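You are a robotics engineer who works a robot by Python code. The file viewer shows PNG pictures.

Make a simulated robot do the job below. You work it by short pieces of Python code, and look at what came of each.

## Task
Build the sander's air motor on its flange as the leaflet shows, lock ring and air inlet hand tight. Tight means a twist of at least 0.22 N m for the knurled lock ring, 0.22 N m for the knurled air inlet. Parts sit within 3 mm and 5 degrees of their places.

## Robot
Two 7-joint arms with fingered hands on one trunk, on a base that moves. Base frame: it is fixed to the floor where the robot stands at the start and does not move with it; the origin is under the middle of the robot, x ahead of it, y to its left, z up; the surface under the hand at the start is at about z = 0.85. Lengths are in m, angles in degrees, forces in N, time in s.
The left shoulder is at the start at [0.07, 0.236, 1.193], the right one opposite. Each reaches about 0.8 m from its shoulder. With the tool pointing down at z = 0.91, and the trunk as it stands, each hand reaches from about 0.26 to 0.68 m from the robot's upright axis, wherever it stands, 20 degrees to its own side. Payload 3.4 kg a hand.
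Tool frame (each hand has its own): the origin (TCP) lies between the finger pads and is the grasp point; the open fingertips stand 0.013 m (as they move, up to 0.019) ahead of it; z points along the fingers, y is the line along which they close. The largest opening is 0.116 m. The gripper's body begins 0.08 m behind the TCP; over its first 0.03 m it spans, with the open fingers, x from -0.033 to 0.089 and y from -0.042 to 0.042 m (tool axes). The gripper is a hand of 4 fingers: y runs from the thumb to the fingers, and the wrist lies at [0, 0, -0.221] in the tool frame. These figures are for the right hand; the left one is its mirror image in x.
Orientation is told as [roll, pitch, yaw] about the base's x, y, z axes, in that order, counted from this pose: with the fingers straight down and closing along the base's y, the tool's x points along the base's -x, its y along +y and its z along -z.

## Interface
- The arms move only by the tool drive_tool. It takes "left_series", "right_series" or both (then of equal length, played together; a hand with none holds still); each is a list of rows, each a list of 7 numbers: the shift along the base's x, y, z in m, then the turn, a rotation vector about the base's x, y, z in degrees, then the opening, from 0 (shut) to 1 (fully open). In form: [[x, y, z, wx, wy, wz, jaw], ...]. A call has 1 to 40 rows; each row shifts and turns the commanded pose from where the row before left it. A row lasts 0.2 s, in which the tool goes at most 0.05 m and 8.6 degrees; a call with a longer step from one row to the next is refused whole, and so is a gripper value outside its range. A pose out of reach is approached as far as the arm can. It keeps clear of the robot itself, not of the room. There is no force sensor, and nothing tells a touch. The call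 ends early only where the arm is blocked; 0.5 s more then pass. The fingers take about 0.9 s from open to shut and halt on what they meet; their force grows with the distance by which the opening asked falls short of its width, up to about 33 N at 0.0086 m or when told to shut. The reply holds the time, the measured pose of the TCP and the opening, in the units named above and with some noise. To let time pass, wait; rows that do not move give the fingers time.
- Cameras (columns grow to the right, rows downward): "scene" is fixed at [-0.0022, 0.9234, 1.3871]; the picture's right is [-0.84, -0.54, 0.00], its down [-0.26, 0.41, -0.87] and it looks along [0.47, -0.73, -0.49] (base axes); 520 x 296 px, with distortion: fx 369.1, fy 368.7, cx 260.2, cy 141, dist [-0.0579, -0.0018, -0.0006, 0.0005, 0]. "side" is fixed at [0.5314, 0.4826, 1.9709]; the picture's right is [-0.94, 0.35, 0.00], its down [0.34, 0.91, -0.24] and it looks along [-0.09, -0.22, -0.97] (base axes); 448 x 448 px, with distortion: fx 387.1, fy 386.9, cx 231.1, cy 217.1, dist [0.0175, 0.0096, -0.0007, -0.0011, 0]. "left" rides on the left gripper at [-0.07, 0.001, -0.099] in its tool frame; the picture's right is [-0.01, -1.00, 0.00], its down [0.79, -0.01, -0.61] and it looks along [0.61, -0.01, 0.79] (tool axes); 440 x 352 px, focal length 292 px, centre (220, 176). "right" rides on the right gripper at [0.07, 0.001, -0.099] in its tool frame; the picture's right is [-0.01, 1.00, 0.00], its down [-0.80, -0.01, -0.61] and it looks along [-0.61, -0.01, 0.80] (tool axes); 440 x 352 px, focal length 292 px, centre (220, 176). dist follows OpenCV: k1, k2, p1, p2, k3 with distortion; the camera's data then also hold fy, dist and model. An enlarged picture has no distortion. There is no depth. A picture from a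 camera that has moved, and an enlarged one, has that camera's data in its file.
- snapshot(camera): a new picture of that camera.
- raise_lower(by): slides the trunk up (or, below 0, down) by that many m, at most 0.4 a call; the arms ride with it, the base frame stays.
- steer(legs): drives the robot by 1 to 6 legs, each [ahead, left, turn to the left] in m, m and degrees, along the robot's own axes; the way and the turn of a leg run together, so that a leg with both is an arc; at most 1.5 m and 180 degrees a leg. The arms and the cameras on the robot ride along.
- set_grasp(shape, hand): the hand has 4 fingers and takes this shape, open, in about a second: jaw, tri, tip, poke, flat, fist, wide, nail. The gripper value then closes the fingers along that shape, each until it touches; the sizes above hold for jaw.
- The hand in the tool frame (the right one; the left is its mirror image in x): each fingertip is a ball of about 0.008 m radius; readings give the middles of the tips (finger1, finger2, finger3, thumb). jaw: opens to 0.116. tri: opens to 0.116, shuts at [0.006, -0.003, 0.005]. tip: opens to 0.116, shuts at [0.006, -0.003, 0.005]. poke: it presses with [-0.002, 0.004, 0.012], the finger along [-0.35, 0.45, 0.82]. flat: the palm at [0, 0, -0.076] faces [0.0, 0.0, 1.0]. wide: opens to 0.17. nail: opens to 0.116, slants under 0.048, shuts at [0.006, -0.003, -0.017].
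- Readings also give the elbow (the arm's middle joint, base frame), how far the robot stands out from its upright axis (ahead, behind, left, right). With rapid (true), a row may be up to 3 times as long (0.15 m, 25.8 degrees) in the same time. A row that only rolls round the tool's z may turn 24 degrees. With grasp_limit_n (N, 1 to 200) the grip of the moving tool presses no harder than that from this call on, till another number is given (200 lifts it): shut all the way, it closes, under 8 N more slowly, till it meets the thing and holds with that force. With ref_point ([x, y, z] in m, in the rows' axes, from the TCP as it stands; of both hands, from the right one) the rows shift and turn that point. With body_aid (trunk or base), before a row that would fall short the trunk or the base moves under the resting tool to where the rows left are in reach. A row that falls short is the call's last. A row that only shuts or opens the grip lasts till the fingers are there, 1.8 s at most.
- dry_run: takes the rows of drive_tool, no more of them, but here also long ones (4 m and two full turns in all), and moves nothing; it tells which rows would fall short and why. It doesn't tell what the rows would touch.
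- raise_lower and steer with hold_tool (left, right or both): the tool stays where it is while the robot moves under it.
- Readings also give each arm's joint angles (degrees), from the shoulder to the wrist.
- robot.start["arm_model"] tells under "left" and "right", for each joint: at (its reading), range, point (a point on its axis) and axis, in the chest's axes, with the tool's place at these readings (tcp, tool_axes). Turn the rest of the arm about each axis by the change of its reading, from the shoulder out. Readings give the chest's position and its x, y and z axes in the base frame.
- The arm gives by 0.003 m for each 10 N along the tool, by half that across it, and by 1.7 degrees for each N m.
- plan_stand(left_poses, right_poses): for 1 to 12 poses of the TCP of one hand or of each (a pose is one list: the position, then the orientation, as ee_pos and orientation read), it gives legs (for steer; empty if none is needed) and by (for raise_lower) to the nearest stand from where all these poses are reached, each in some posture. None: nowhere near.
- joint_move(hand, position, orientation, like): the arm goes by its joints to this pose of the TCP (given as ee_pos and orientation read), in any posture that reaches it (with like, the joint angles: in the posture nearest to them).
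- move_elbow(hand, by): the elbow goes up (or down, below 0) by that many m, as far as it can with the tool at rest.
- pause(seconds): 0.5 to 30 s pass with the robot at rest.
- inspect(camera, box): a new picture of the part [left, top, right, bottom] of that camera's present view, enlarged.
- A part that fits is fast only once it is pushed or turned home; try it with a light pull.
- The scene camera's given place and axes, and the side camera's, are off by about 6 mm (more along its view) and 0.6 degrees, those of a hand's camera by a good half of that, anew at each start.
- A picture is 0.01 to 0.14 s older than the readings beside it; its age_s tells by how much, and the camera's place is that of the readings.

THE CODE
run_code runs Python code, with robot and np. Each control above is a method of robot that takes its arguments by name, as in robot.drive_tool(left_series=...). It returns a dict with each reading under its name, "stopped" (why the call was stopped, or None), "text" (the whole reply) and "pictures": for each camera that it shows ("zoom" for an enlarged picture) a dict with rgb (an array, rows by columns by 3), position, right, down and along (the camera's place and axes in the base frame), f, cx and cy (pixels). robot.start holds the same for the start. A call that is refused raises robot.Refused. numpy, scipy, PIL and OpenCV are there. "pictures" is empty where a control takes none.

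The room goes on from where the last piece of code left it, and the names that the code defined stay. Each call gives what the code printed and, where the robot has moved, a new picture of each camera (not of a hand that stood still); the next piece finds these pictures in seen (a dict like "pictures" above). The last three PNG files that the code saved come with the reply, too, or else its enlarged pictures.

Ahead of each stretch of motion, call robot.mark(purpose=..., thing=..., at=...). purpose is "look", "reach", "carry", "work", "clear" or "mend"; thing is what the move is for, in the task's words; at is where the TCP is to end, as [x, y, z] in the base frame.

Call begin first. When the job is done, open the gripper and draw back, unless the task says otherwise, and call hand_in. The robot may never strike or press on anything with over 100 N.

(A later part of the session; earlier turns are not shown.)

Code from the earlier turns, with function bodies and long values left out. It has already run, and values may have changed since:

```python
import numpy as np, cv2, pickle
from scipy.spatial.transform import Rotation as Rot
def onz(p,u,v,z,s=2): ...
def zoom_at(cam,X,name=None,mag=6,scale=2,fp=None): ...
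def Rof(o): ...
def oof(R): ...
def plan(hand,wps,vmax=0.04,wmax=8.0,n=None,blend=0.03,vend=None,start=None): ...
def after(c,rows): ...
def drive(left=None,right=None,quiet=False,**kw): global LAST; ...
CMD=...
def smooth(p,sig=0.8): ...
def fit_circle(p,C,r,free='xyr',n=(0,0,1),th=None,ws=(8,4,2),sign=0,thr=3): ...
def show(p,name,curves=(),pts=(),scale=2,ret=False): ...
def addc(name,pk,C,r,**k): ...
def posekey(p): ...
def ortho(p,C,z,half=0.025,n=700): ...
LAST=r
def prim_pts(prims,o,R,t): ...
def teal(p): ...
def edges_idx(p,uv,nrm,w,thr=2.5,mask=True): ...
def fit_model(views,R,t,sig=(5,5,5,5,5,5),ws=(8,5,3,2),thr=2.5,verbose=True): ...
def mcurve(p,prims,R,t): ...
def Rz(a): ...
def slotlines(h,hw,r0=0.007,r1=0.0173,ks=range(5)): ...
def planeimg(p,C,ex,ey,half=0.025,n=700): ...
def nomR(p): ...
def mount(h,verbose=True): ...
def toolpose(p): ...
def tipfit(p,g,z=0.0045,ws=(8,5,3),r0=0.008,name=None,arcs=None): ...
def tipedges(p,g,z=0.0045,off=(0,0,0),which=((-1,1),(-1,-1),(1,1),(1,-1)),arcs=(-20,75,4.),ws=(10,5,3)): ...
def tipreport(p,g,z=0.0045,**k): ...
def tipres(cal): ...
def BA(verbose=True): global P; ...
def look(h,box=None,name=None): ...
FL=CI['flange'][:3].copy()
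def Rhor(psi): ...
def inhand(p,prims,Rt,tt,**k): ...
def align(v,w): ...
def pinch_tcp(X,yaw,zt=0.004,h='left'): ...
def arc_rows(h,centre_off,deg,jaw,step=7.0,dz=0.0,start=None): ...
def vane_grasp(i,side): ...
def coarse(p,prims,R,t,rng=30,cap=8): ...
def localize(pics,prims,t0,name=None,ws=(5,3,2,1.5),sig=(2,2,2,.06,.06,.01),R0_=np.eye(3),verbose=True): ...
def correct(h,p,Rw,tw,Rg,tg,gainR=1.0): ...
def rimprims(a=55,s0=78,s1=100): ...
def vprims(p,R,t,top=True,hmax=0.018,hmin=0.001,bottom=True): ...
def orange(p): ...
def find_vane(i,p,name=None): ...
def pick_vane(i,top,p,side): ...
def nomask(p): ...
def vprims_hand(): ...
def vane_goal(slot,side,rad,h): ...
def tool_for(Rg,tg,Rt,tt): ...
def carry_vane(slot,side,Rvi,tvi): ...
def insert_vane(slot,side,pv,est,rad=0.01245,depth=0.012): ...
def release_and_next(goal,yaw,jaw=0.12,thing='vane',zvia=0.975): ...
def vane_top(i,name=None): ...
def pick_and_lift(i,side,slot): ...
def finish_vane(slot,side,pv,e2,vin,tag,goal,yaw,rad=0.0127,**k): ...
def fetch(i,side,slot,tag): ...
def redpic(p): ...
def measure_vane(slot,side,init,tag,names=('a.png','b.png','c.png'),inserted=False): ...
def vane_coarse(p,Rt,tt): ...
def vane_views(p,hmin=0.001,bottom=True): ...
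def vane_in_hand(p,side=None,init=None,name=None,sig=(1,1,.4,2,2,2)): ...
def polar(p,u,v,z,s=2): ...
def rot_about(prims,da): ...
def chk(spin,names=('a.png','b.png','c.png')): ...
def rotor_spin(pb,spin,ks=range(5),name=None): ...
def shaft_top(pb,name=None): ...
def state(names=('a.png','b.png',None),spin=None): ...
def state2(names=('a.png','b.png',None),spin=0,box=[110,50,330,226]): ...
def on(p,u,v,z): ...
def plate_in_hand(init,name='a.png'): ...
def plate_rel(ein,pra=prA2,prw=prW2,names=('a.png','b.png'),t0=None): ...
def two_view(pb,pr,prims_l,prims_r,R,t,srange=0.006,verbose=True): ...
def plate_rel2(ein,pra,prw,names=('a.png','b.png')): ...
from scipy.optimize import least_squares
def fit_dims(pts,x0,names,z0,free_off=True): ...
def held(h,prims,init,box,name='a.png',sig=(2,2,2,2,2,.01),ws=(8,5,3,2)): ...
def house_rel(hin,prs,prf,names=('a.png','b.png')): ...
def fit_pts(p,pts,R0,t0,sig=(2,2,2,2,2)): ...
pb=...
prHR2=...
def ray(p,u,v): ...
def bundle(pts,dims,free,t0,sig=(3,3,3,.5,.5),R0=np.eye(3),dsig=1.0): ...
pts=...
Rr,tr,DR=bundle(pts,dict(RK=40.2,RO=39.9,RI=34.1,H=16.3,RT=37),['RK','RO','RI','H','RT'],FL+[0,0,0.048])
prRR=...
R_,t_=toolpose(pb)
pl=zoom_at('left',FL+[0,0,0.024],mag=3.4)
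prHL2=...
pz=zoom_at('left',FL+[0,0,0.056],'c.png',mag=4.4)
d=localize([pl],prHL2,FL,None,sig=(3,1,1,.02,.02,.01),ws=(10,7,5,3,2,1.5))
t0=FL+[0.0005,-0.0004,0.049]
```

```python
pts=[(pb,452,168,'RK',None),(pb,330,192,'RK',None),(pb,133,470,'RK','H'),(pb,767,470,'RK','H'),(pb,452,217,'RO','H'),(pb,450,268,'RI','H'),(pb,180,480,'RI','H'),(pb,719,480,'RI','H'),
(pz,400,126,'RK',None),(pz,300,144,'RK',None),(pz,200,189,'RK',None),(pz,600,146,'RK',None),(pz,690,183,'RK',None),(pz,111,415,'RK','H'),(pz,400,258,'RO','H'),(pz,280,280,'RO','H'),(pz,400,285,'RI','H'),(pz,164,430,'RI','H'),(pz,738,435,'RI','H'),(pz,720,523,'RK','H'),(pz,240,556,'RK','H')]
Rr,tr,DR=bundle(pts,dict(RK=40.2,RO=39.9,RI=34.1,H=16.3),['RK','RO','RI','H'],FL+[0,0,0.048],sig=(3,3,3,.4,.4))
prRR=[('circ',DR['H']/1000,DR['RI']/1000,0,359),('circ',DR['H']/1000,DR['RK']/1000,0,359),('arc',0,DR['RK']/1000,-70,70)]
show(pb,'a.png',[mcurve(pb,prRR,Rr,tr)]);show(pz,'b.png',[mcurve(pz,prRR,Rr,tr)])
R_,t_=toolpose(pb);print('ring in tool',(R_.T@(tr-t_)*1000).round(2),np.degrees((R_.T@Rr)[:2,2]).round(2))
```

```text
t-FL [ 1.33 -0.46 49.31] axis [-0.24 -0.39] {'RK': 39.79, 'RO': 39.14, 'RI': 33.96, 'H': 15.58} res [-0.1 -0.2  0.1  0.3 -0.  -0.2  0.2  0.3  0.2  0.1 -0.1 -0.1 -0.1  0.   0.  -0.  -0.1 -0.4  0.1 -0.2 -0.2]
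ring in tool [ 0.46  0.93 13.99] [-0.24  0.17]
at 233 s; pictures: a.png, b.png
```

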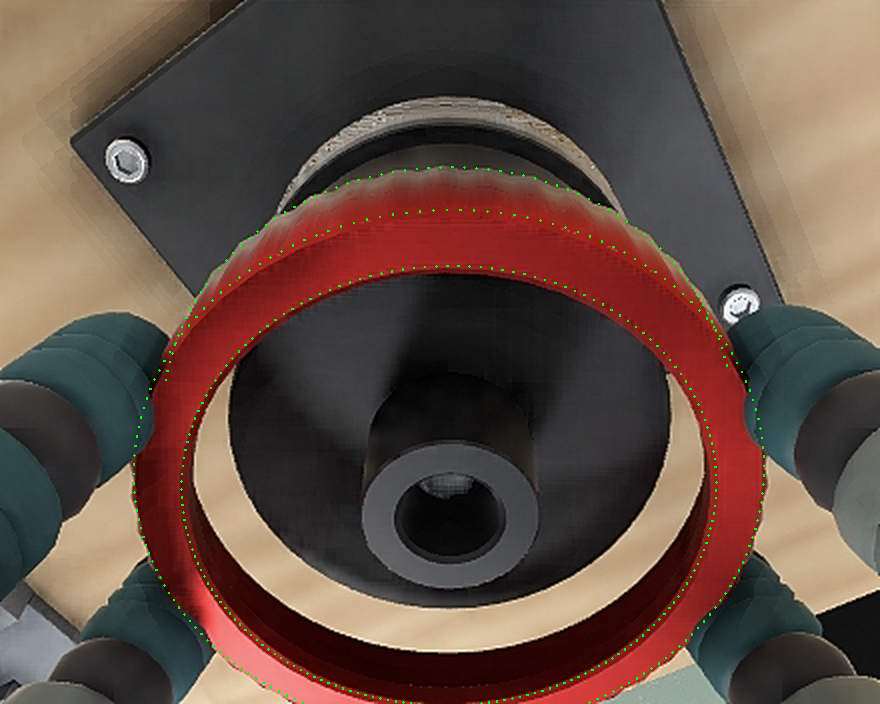

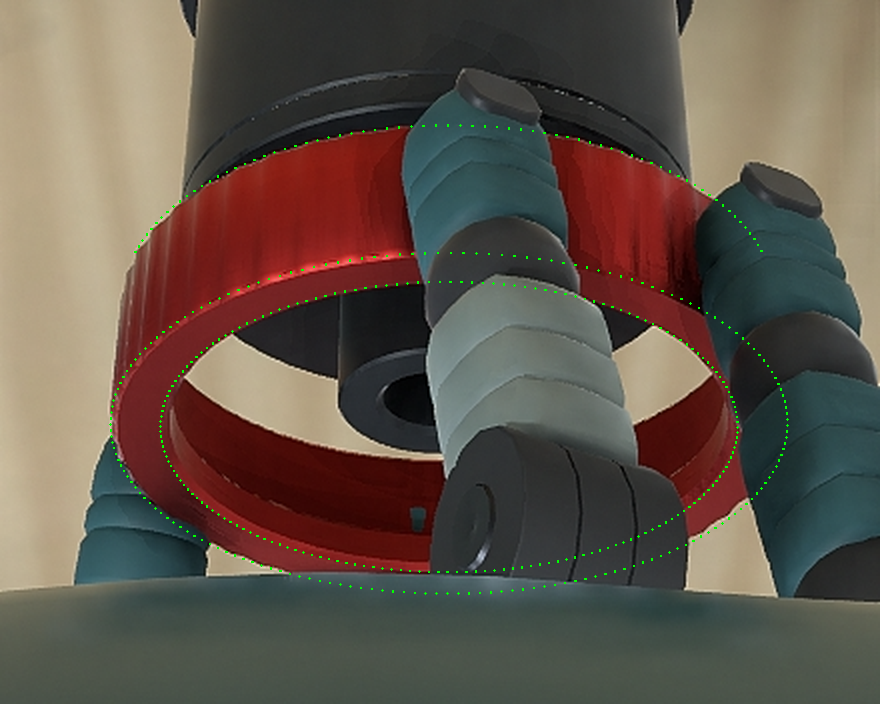

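```python
prR=[('arc',0.0156,0.0392,-40,40),('arc',0.0156,0.0396,140,220),('arc',0.0156,0.0339,-30,30),('arc',0.0156,0.0339,150,210)]
rin=(R_.T@Rr,R_.T@(tr-t_))
rin0,_=held('right',prR,rin,[80,40,360,264],None,ws=(4,3,2,1.5),sig=(1,1,1,1,1,.01))
Q=Rot.from_rotvec(np.radians([-0.25,0.15,0])).as_matrix()
pn=CMD['right']['p']+[-0.0013,0.0005,-0.006];Rn=Q@CMD['right']['R']
rows=plan('right',[(pn,Rn,0)],n=2);c=after(CMD['right'],rows)
rows+=plan('right',[(pn+[0,0,-0.021],Rn,0)],start=c,vmax=0.005)
r=drive(right=rows)
rin1,_=held('right',prR,rin0,[80,40,360,264],'a.png',ws=(4,3,2,1.5),sig=(1,1,1,1,1,.01))
pl=zoom_at('left',FL+[0,0,0.024],'b.png',mag=3.4)
```

```text
t [442.24 202.65 959.23] axis tilt(x,y) [-0.14 -0.28] spin -0.0 n 111 / 123 rms 0.26 sd [0.18 0.12 0.26] [0.21 0.24 0.01]
in tool [ 0.71  0.91 12.63] axis in tool [-0.17  0.02]
right t 235.1 cmd [0.4419 0.2066 0.9452] [  0.12  -0.07 150.17] 0.0 | read [0.4399, 0.2058, 0.9462] [0.1, 0.0, 150.1] gap 0.063 q [90.9, 5.1, -94.8, 89.8, 90.8, -85.4, -155.4]
t [439.24 203.39 934.13] axis tilt(x,y) [-0.27  0.48] spin 0.18 n 107 / 108 rms 0.27 sd [0.18 0.12 0.26] [0.22 0.24 0.01]
in tool [ 0.77  0.85 12.68] axis in tool [-0.51 -0.13]
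at 235 s; pictures: scene, right, side, a.png, b.png
```

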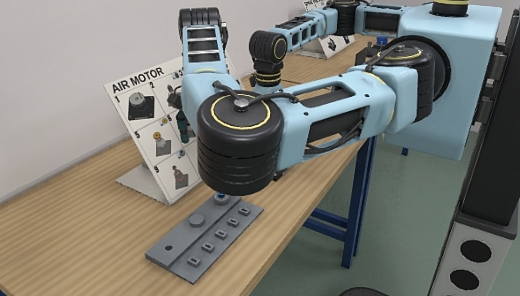

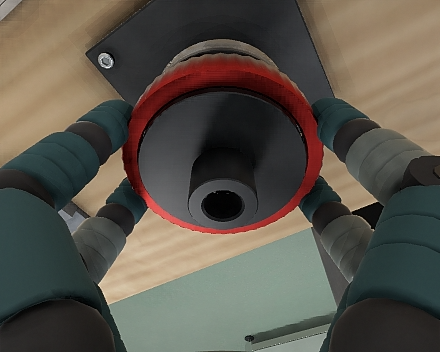

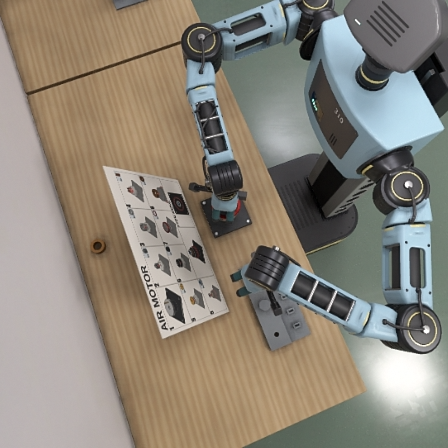

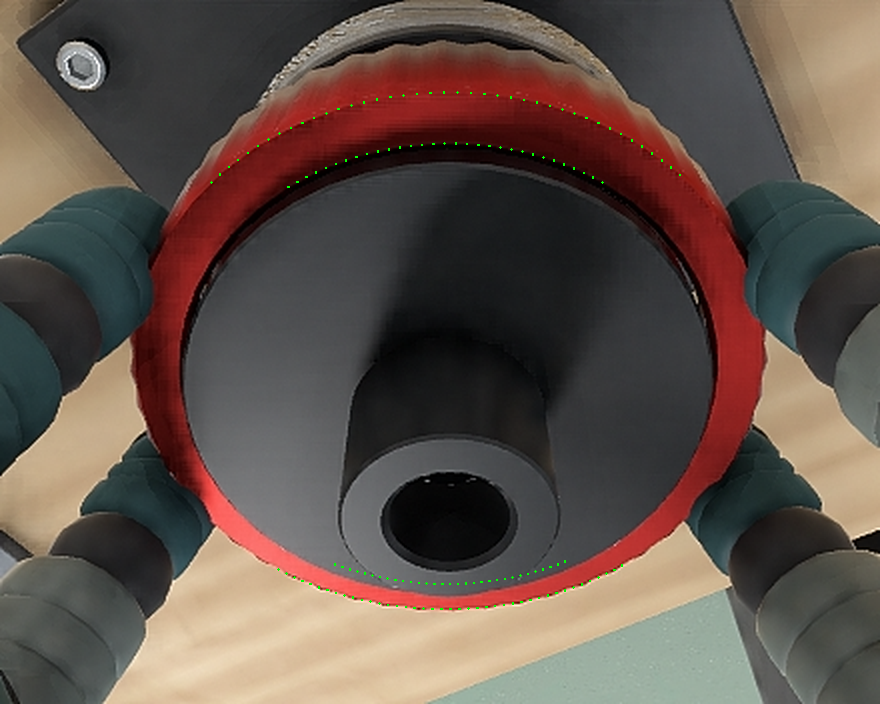

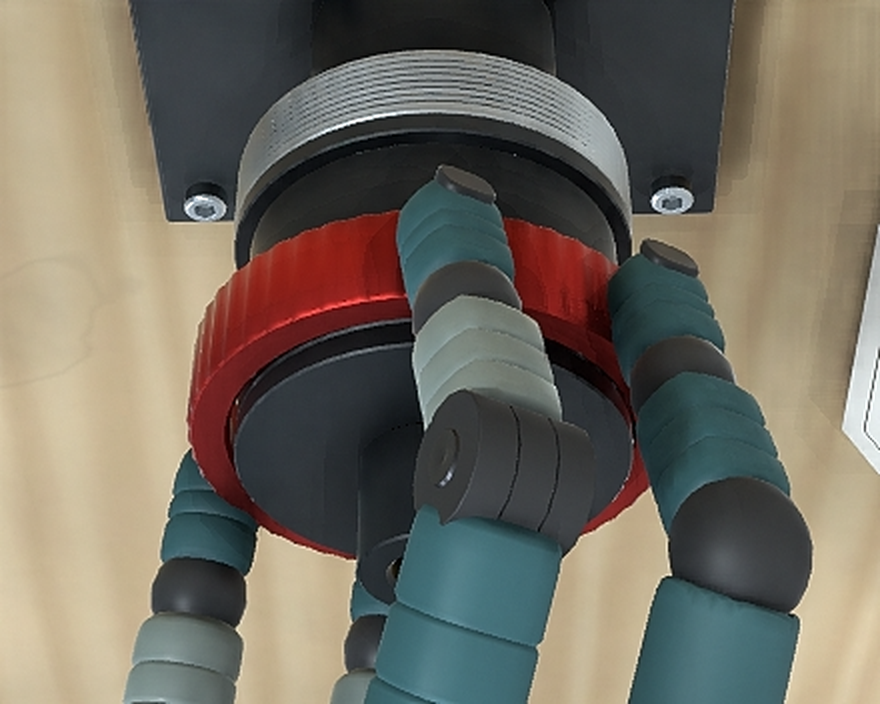

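```python
import cv2
d=localize([pl],[('arc',-0.01366,0.03545,-80,80),('sil',0.03545,-0.012,-0.002,1),('sil',0.03545,-0.012,-0.002,-1),('arc',0,0.0355,-60,60)],FL,None,sig=(3,1,1,.02,.02,.01),ws=(10,7,5,3,2,1.5))
REFL=pl;print(pl['rgb'].shape,[k for k in pl])
def left_view(name='b.png'):
    """the waiting left camera, registered on the base plate's bolts"""
    p=zoom_at('left',FL+[0,0,0.024],mag=3.4);q=dict(REFL);q['rgb']=p['rgb']
    a=cv2.cvtColor(REFL['rgb'],cv2.COLOR_RGB2GRAY).astype(np.float32);b=cv2.cvtColor(p['rgb'],cv2.COLOR_RGB2GRAY).astype(np.float32)
    sh=[]
    for (x0,y0,x1,y1) in ((58,2,84,60),(352,2,378,60),(80,92,112,116)):
        m=cv2.matchTemplate(b[max(0,y0-0):y1+0,:] if False else b,a[y0:y1,x0:x1],cv2.TM_CCOEFF_NORMED) if False else None
    return p
pn=CMD['right']['p']+[0,0,-0.0215]
r=drive(right=plan('right',[(pn,None,0)],vmax=0.005))
rin2,_=held('right',prR[:3],rin1,[80,40,360,264],'a.png',ws=(4,3,2,1.5),sig=(1,1,1,1,1,.01))
pl=zoom_at('left',FL+[0,0,0.024],'b.png',mag=3.4)
```

```text
t [440.68 205.05 911.74] axis tilt(x,y) [-0. -0.] spin 0.0 n 110 / 145 rms 0.38 sd [0.06 0.53 0.47] [0.02 0.02 0.01]
  dpose [ 0.62  0.31 -1.76] [-0.  0. -0.]
(352, 440, 3) ['position', 'right', 'down', 'along', 'f', 'cx', 'cy', 'age_s', 'rgb', 'cam', 'sm1.5', 'teal', 'sm0.8', 'dpose']
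right t 237.1 cmd [0.4419 0.2066 0.9237] [  0.12  -0.07 150.17] 0.0 | read [0.4398, 0.2078, 0.9256] [0.1, 0.1, 150.1] gap 0.0629 q [88.8, 4.8, -96.4, 89.2, 88.7, -83.5, -155.6]
t [438.48 203.36 912.74] axis tilt(x,y) [-0.37  0.46] spin 0.17 n 74 / 75 rms 0.17 sd [0.23 0.3  0.29] [0.67 0.44 0.01]
in tool [ 0.69  0.84 12.85] axis in tool [-0.49 -0.13]
at 237 s; pictures: scene, right, side, a.png, b.png
```

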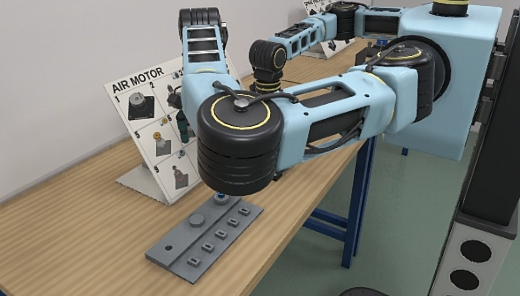

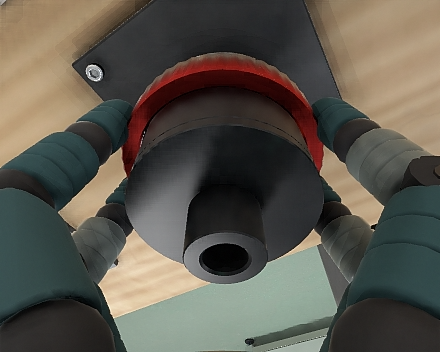

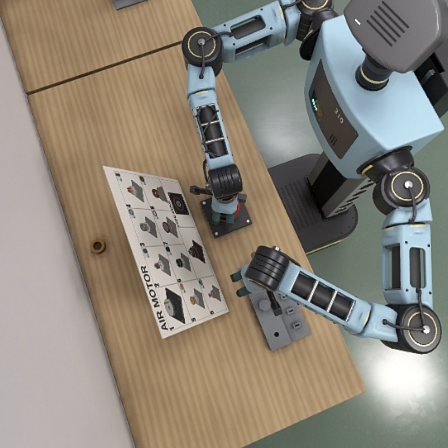

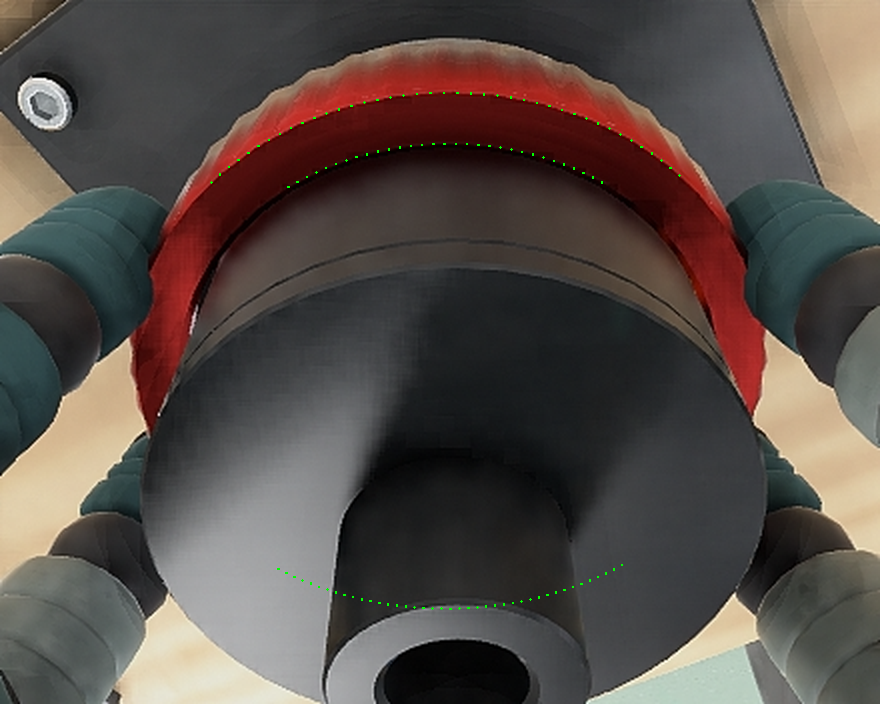

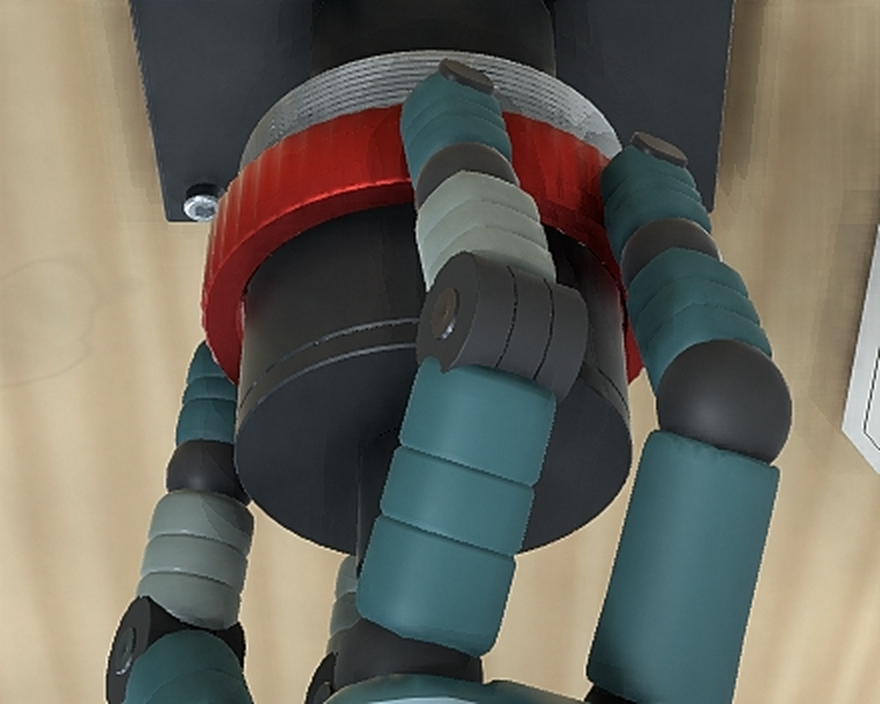

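```python
def ring_h(h0,name='b.png'):
    p=zoom_at('left',FL+[0,0,0.024],mag=3.4)
    th=[('arc',-0.01366,0.03545,-45,45)]
    q={k:v for k,v in REFL.items() if k in('position','right','down','along','f','cx','cy','age_s','cam','dpose')};q['rgb']=p['rgb'];q['cx'],q['cy'],q['f']=p['cx'],p['cy'],p['f']
    _,tf=fit_model([(q,th)],np.eye(3),FL,sig=(1,.01,1,.01,.01,.01),ws=(6,4,2,1.5),verbose=False)
    rp=[('arc',0,0.0398,-70,70),('arc',0.0155,0.0393,-60,60),('arc',0.0155,0.0398,75,110),('arc',0.0155,0.0398,-110,-75)]
    qr=redpic(q)
    t1=coarse(qr,rp,np.eye(3),tf+[0,0,h0/1000])
    t1=np.r_[t1[0],tf[1],t1[2]-(t1[1]-tf[1])*(q['position'][2]-t1[2])/(q['position'][1]-t1[1])]
    R,t=fit_model([(qr,rp)],np.eye(3),t1,sig=(1,.01,3,.01,1,.01),ws=(6,4,2,1.5),verbose=False)
    print('ring x, bottom height',((t-tf)*1000).round(2)[[0,2]],'tilt x',np.degrees(R[0,2]).round(2))
    if name: show(q,name,[mcurve(q,th,np.eye(3),tf),mcurve(q,rp,R,t)])
    return (t-tf)[2]*1000
h=ring_h(1)
```

```text
ring x, bottom height [0.37 1.85] tilt x -1.04
at 237 s; pictures: b.png
```

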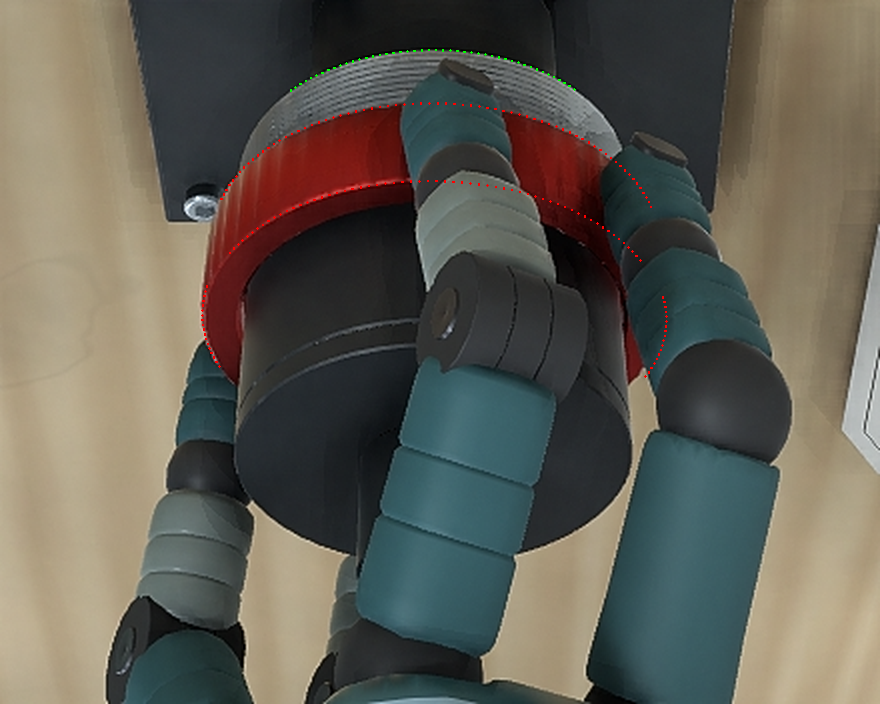

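```python
r=drive(right=[[0,0,-0.0015,0,0,0,0],[0,0,-0.0015,0,0,0,0],[0,0,-0.001,0,0,0,0]])
rin3,_=held('right',prR[:1]+prR[2:3]+[('arc',0.0156,0.0398,80,100),('arc',0.0156,0.0398,-100,-80)],rin2,[80,40,360,264],'a.png',ws=(4,3,2,1.5),sig=(.1,1,1,.1,.1,.01))
h=ring_h(-1)
```

```text
right t 238.4 cmd [0.4419 0.2066 0.9197] [  0.12  -0.07 150.17] 0 | read [0.4408, 0.2057, 0.9194] [0.0, 0.0, 150.1] gap 0.0629 q [88.3, 4.8, -96.7, 89.0, 88.3, -83.1, -155.7]
t [440.59 203.64 907.51] axis tilt(x,y) [-0.43  0.31] spin 0.14 n 80 / 84 rms 0.19 sd [0.06 0.06 0.18] [0.09 0.09 0.01]
in tool [ 0.69  1.   12.93] axis in tool [-0.52 -0.1 ]
ring x, bottom height [ 0.73 -1.62] tilt x -1.09
at 238 s; pictures: scene, right, side, a.png, b.png
```

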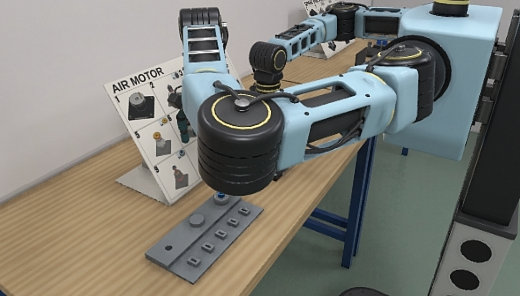

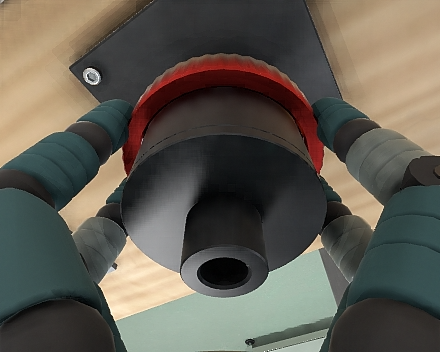

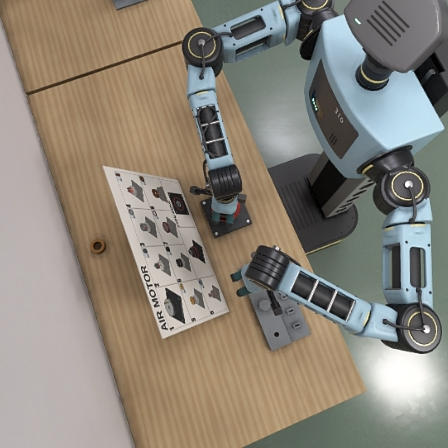

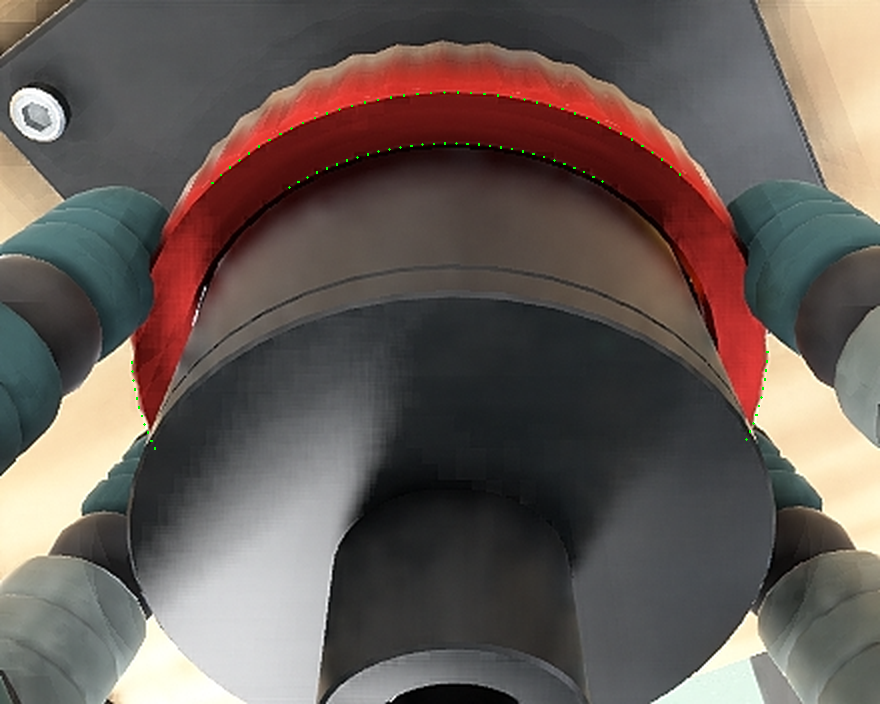

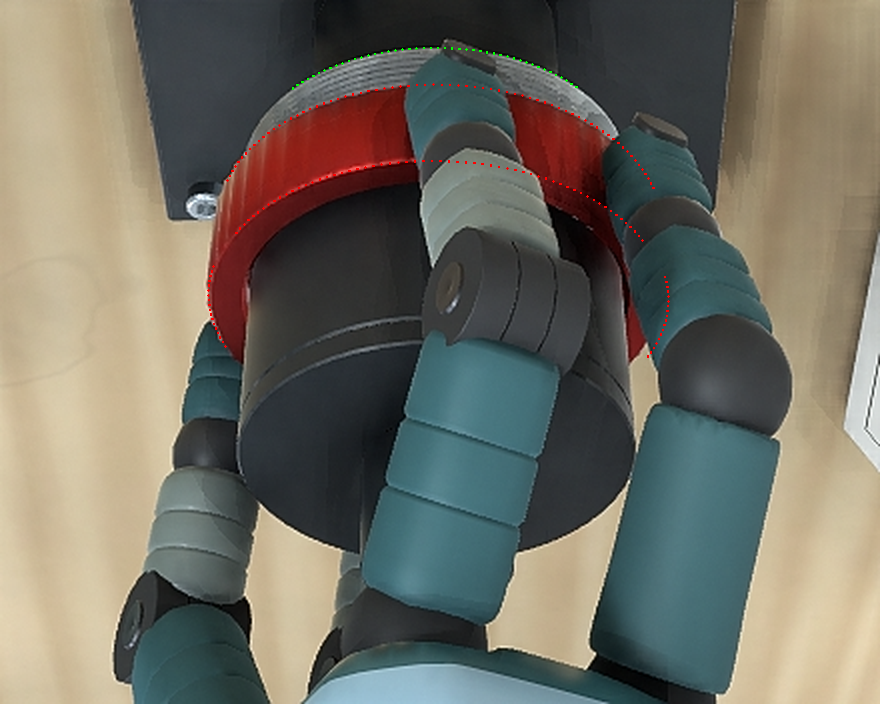

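```python
r=drive(right=[[-0.0003,0,-0.00125,0,0,0,0],[0,0,-0.00125,0,0,0,0]])
prRi=prR[:1]+prR[2:3]+[('arc',0.0156,0.0398,80,100),('arc',0.0156,0.0398,-100,-80)]
rin4,_=held('right',prRi,rin3,[80,40,360,264],'a.png',ws=(4,3,2,1.5),sig=(.1,1,1,.1,.1,.01))
h=ring_h(-3)
```

```text
right t 239.4 cmd [0.4416 0.2066 0.9172] [  0.12  -0.07 150.17] 0 | read [0.4407, 0.2057, 0.9189] [-0.1, 0.1, 150.1] gap 0.0627 q [88.3, 4.9, -96.7, 89.2, 88.1, -83.0, -155.6]
t [440.45 203.75 906.94] axis tilt(x,y) [-0.51  0.25] spin 0.14 n 88 / 89 rms 0.23 sd [0.05 0.05 0.14] [0.09 0.09 0.01]
in tool [ 0.66  0.94 13.06] axis in tool [-0.52 -0.11]
ring x, bottom height [ 0.76 -1.61] tilt x -1.19
at 239 s; pictures: scene, side, a.png, b.png
```

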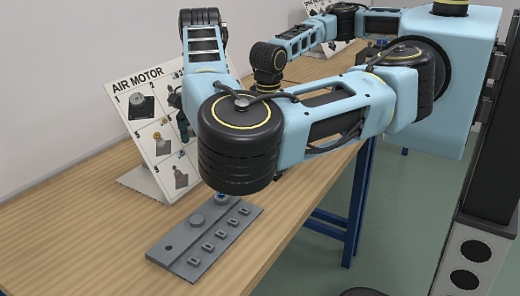

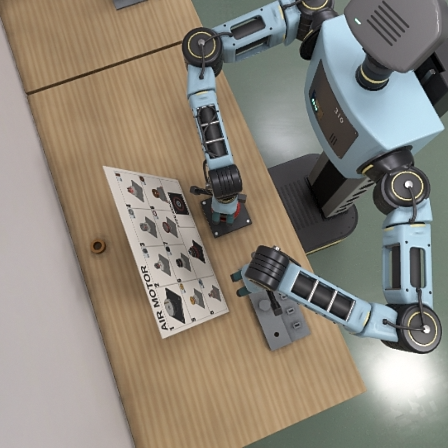

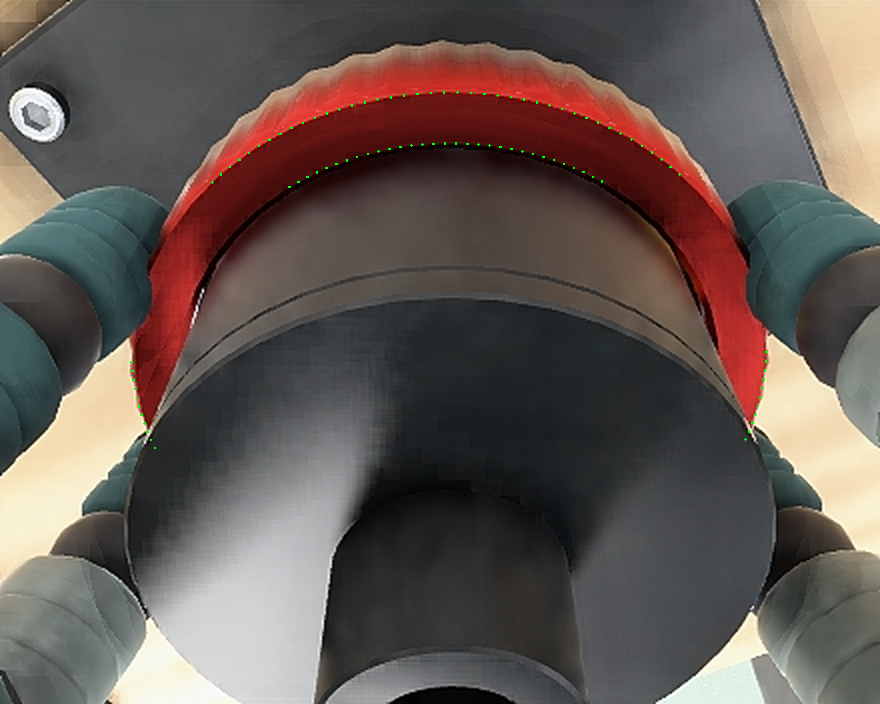

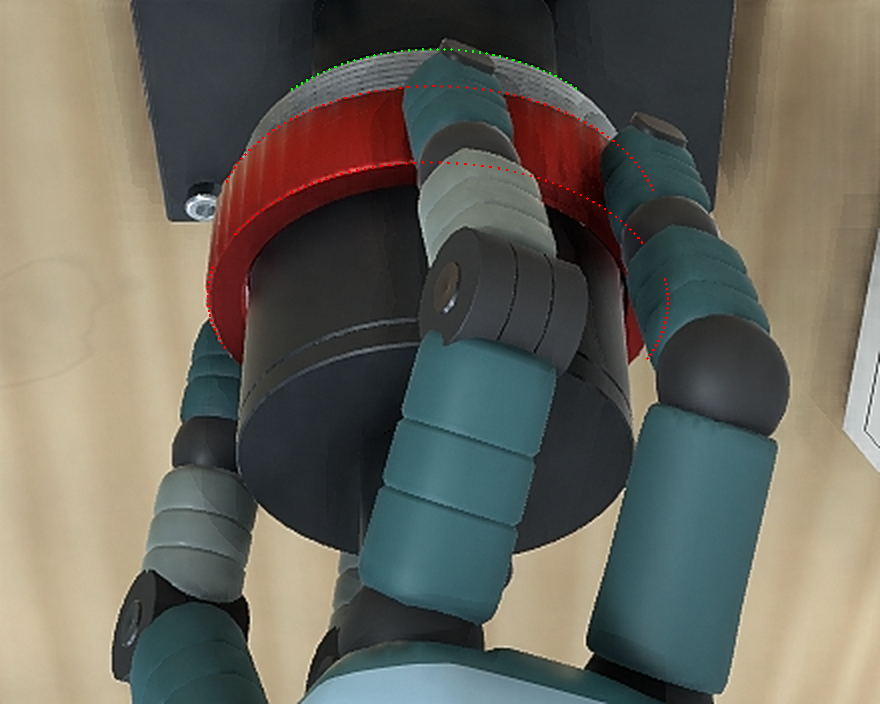

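```python
robot.mark(purpose='work',thing='lock ring',at=[0.4413,0.2055,0.912])
ecc=np.array([0.0005,0.00095,0])
off=CMD['right']['R']@ecc
rows=arc_rows('right',off,-104,0,step=8.0);rows[0][0]-=0.0003;rows[1][2]+=0.0005
r=drive(right=rows)
print(LAST['right_fingertips'])
pb=look('right',[80,40,360,264],'a.png')
h=ring_h(-2)
```

```text
right t 242.9 cmd [0.4423 0.2053 0.9177] [ 0.12 -0.07 46.17] 0 | read [0.442, 0.2029, 0.9199] [-0.2, 0.0, 46.2] gap 0.0629 q [86.2, 5.2, -94.8, 89.2, 85.9, -84.8, -51.8]
[[0.0197, 0.041, 0.0037], [-0.0187, 0.0404, 0.0042], [-0.0193, -0.0391, 0.0053], [0.0183, -0.0407, 0.003]]
ring x, bottom height [-0.66 -2.25] tilt x 0.14
at 243 s; pictures: scene, right, side, a.png, b.png
```

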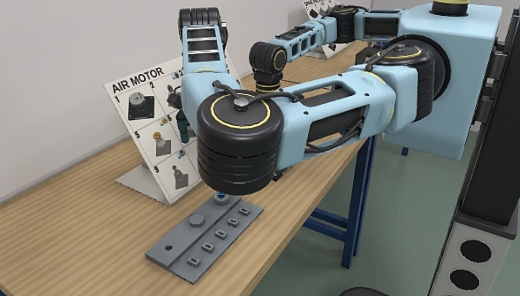

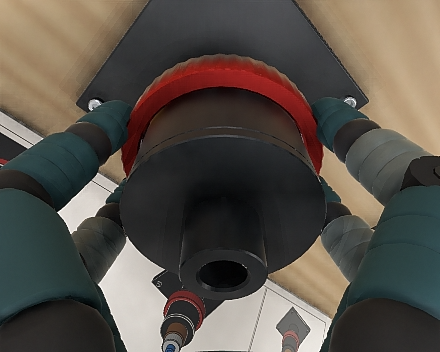

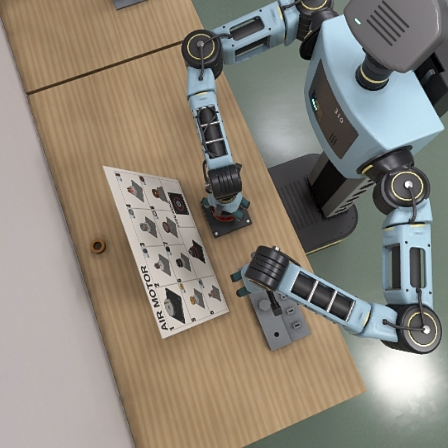

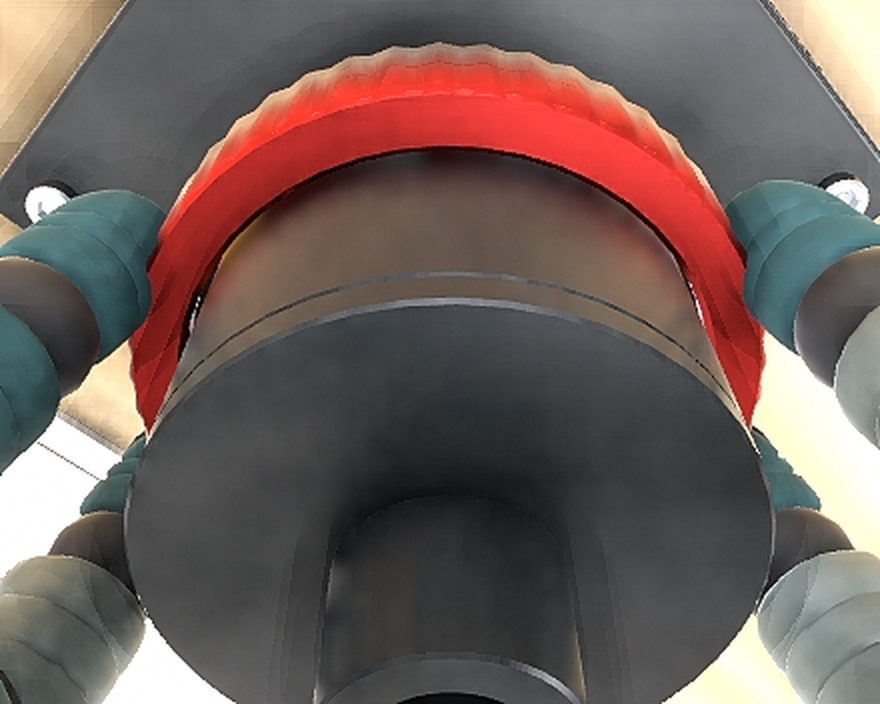

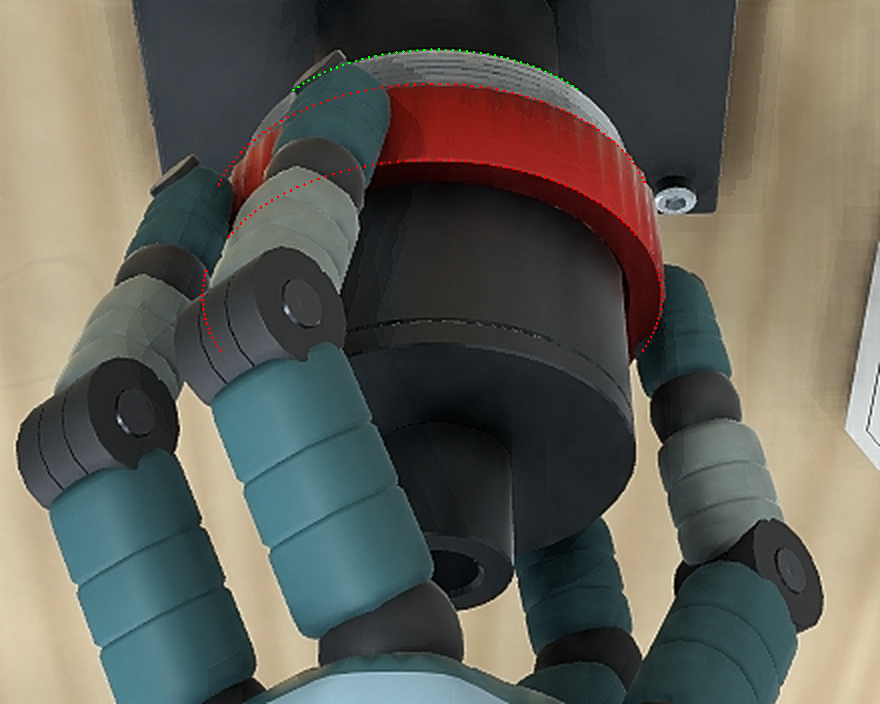

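```python
def roll_rows(deg,jaw,step=23.0):
    n=int(np.ceil(abs(deg)/step))+1;k=np.arange(n)+.5;v=np.minimum(1,np.minimum(k,n-k)/1.0);v=v/v.sum()
    return [[0,0,0,0,0,float(deg*f),jaw] for f in v]
# the tool's z is to be upright, so that a roll about it is a turn about the flange's axis
Rup=Rof([0,0,oof(CMD['right']['R'])[2]])
rows=plan('right',[(CMD['right']['p']+[-0.0003,0.0004,-0.0003],Rup,0)],n=1)+roll_rows(-208,0)
t=robot.dry_run(right_series=rows)['text'].split('\n')[0];print(len(rows),t)
if t.startswith('every'):
    r=drive(right=rows);print(LAST['right_fingertips'])
    pb=look('right',[80,40,360,264],'a.png');h=ring_h(-3)
```

```text
12 every row is in reach
right t 245.9 cmd [0.442  0.2057 0.9174] [   0.      0.   -161.83] 0 | read [0.4389, 0.2058, 0.9186] [-0.1, -0.1, -161.8] gap 0.0627 q [80.4, 5.4, -89.5, 89.1, 80.5, -89.3, 155.4]
[[0.0197, 0.041, 0.0037], [-0.0187, 0.0404, 0.0042], [-0.0193, -0.0391, 0.0053], [0.0183, -0.0407, 0.003]]
ring x, bottom height [-0.82 -2.93] tilt x 0.85
at 246 s; pictures: scene, right, side, a.png, b.png
```

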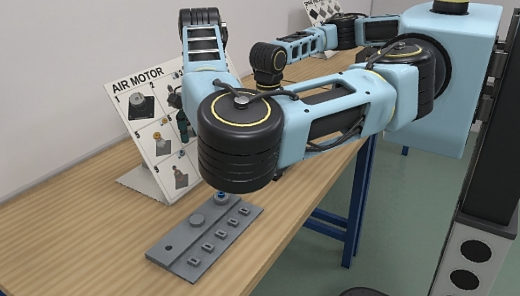

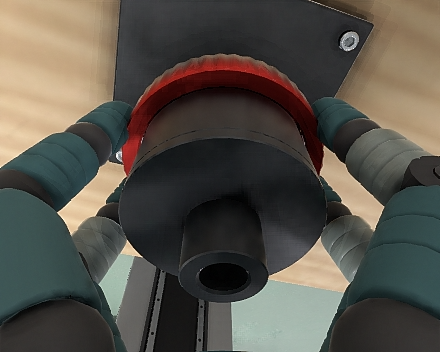

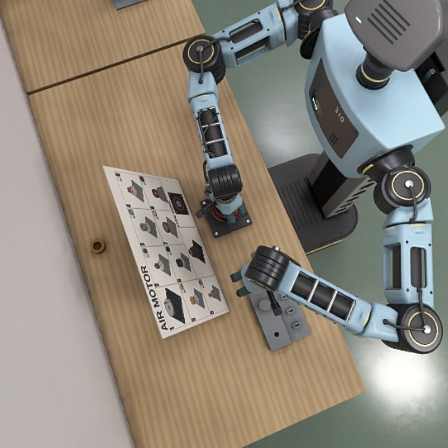

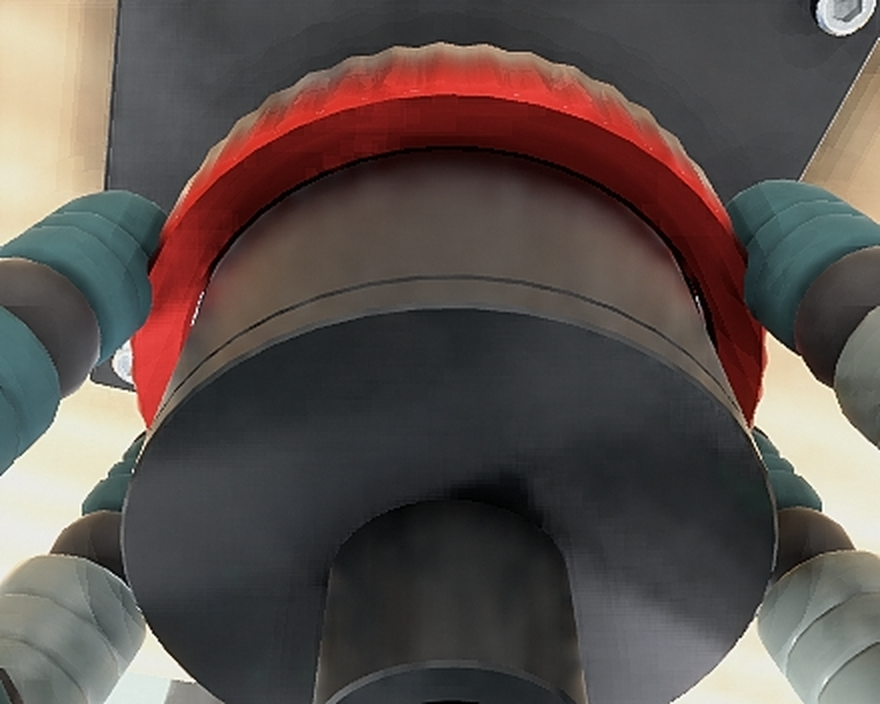

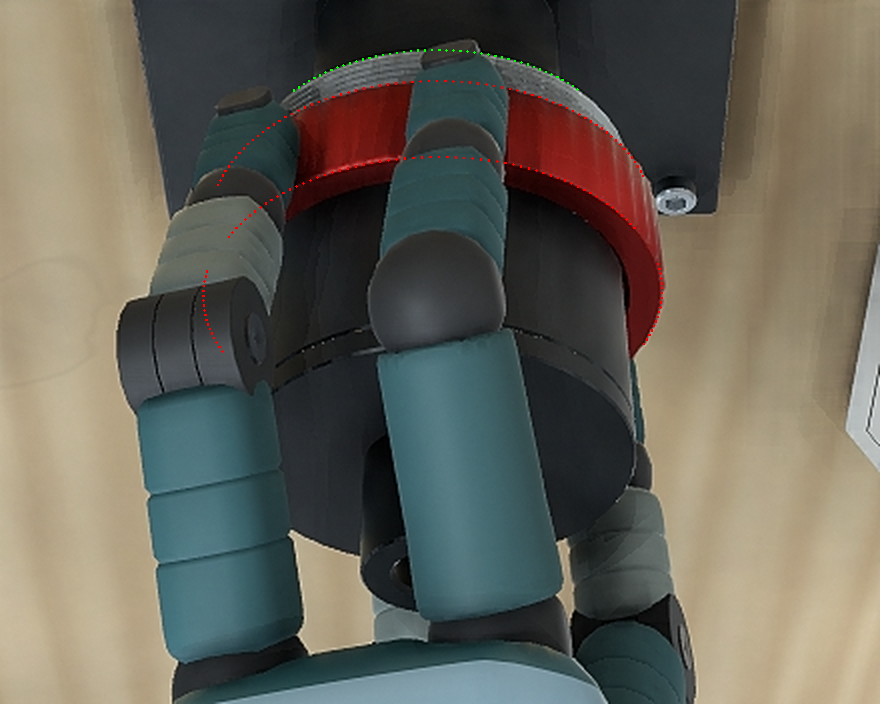

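```python
def stroke(deg,pitch=0.0015,open_=0.70,back=None):
    back=back or deg;dz=-pitch*deg/360/2
    rows=[[0,0,0,0,0,0,open_]]+roll_rows(back,open_,23.5)+[[0,0,0,0,0,0,0]]
    n=int(np.ceil((deg-16)/23.5));rows+=[[0,0,dz,0,0,-8.0,0]]+[[0,0,0,0,0,-(deg-16)/n,0]]*n+[[0,0,dz,0,0,-8.0,0]]
    return rows
rows=stroke(316)
t=robot.dry_run(right_series=rows)['text'].split('\n')[0];print(len(rows),t)
if t.startswith('every'):
    r=drive(right=rows);print(LAST['right_fingertips'])
    pb=look('right',[80,40,360,264],'a.png');h=ring_h(-4.2)
```

```text
32 every row is in reach
right t 254.3 cmd [0.442  0.2057 0.9161] [   0.      0.   -161.83] 0 | read [0.4393, 0.2055, 0.9159] [0.1, -0.2, -162.0] gap 0.0631 q [80.1, 5.3, -89.4, 89.0, 80.1, -89.6, 155.6]
[[0.0197, 0.041, 0.0037], [-0.0191, 0.0406, 0.005], [-0.0193, -0.0391, 0.0053], [0.0191, -0.04, 0.0036]]
ring x, bottom height [-0.84 -4.24] tilt x 0.95
at 254 s; pictures: scene, side, a.png, b.png
```

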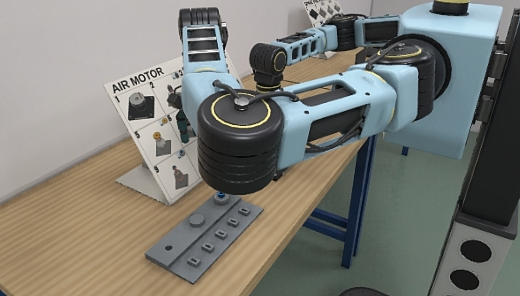

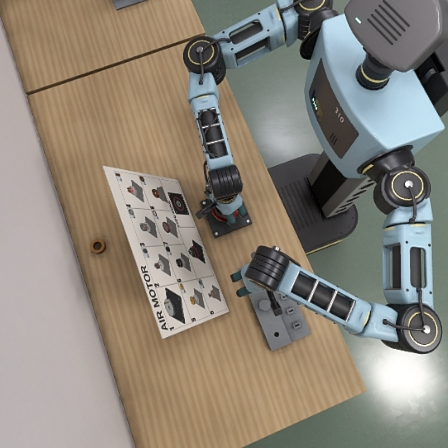

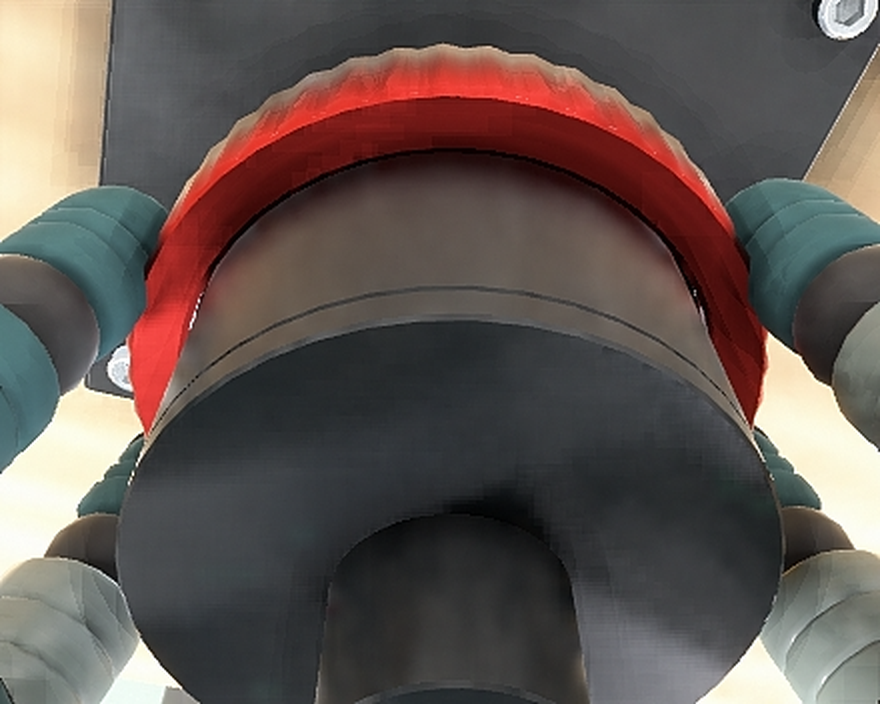

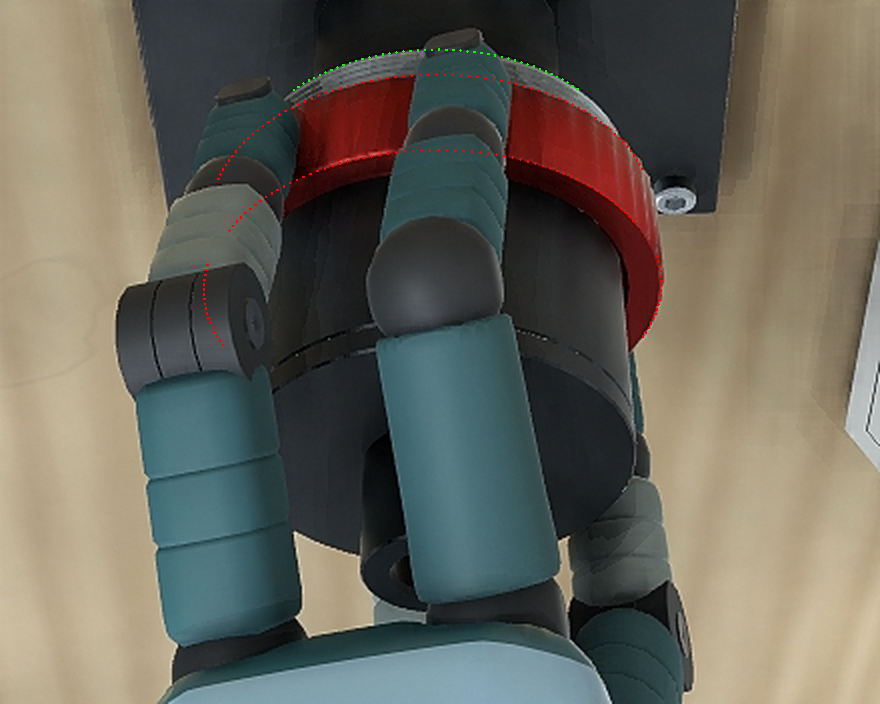

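```python
r=drive(right=stroke(316),grasp_limit_n=12);print(LAST['right_fingertips'])
pb=look('right',[80,40,360,264],'a.png');h=ring_h(-5.5)
```

```text
right t 262.6 cmd [0.442  0.2057 0.9148] [   0.      0.   -161.83] 0 | read [0.4398, 0.205, 0.9148] [-0.2, 0.1, -161.8] gap 0.0637 q [80.5, 5.6, -90.2, 89.3, 80.4, -88.4, 155.8]
[[0.0187, 0.0407, 0.0049], [-0.0191, 0.0406, 0.005], [-0.0193, -0.0399, 0.0049], [0.0191, -0.04, 0.0036]]
ring x, bottom height [-0.78 -5.55] tilt x 0.85
at 263 s; pictures: scene, side, a.png, b.png
```

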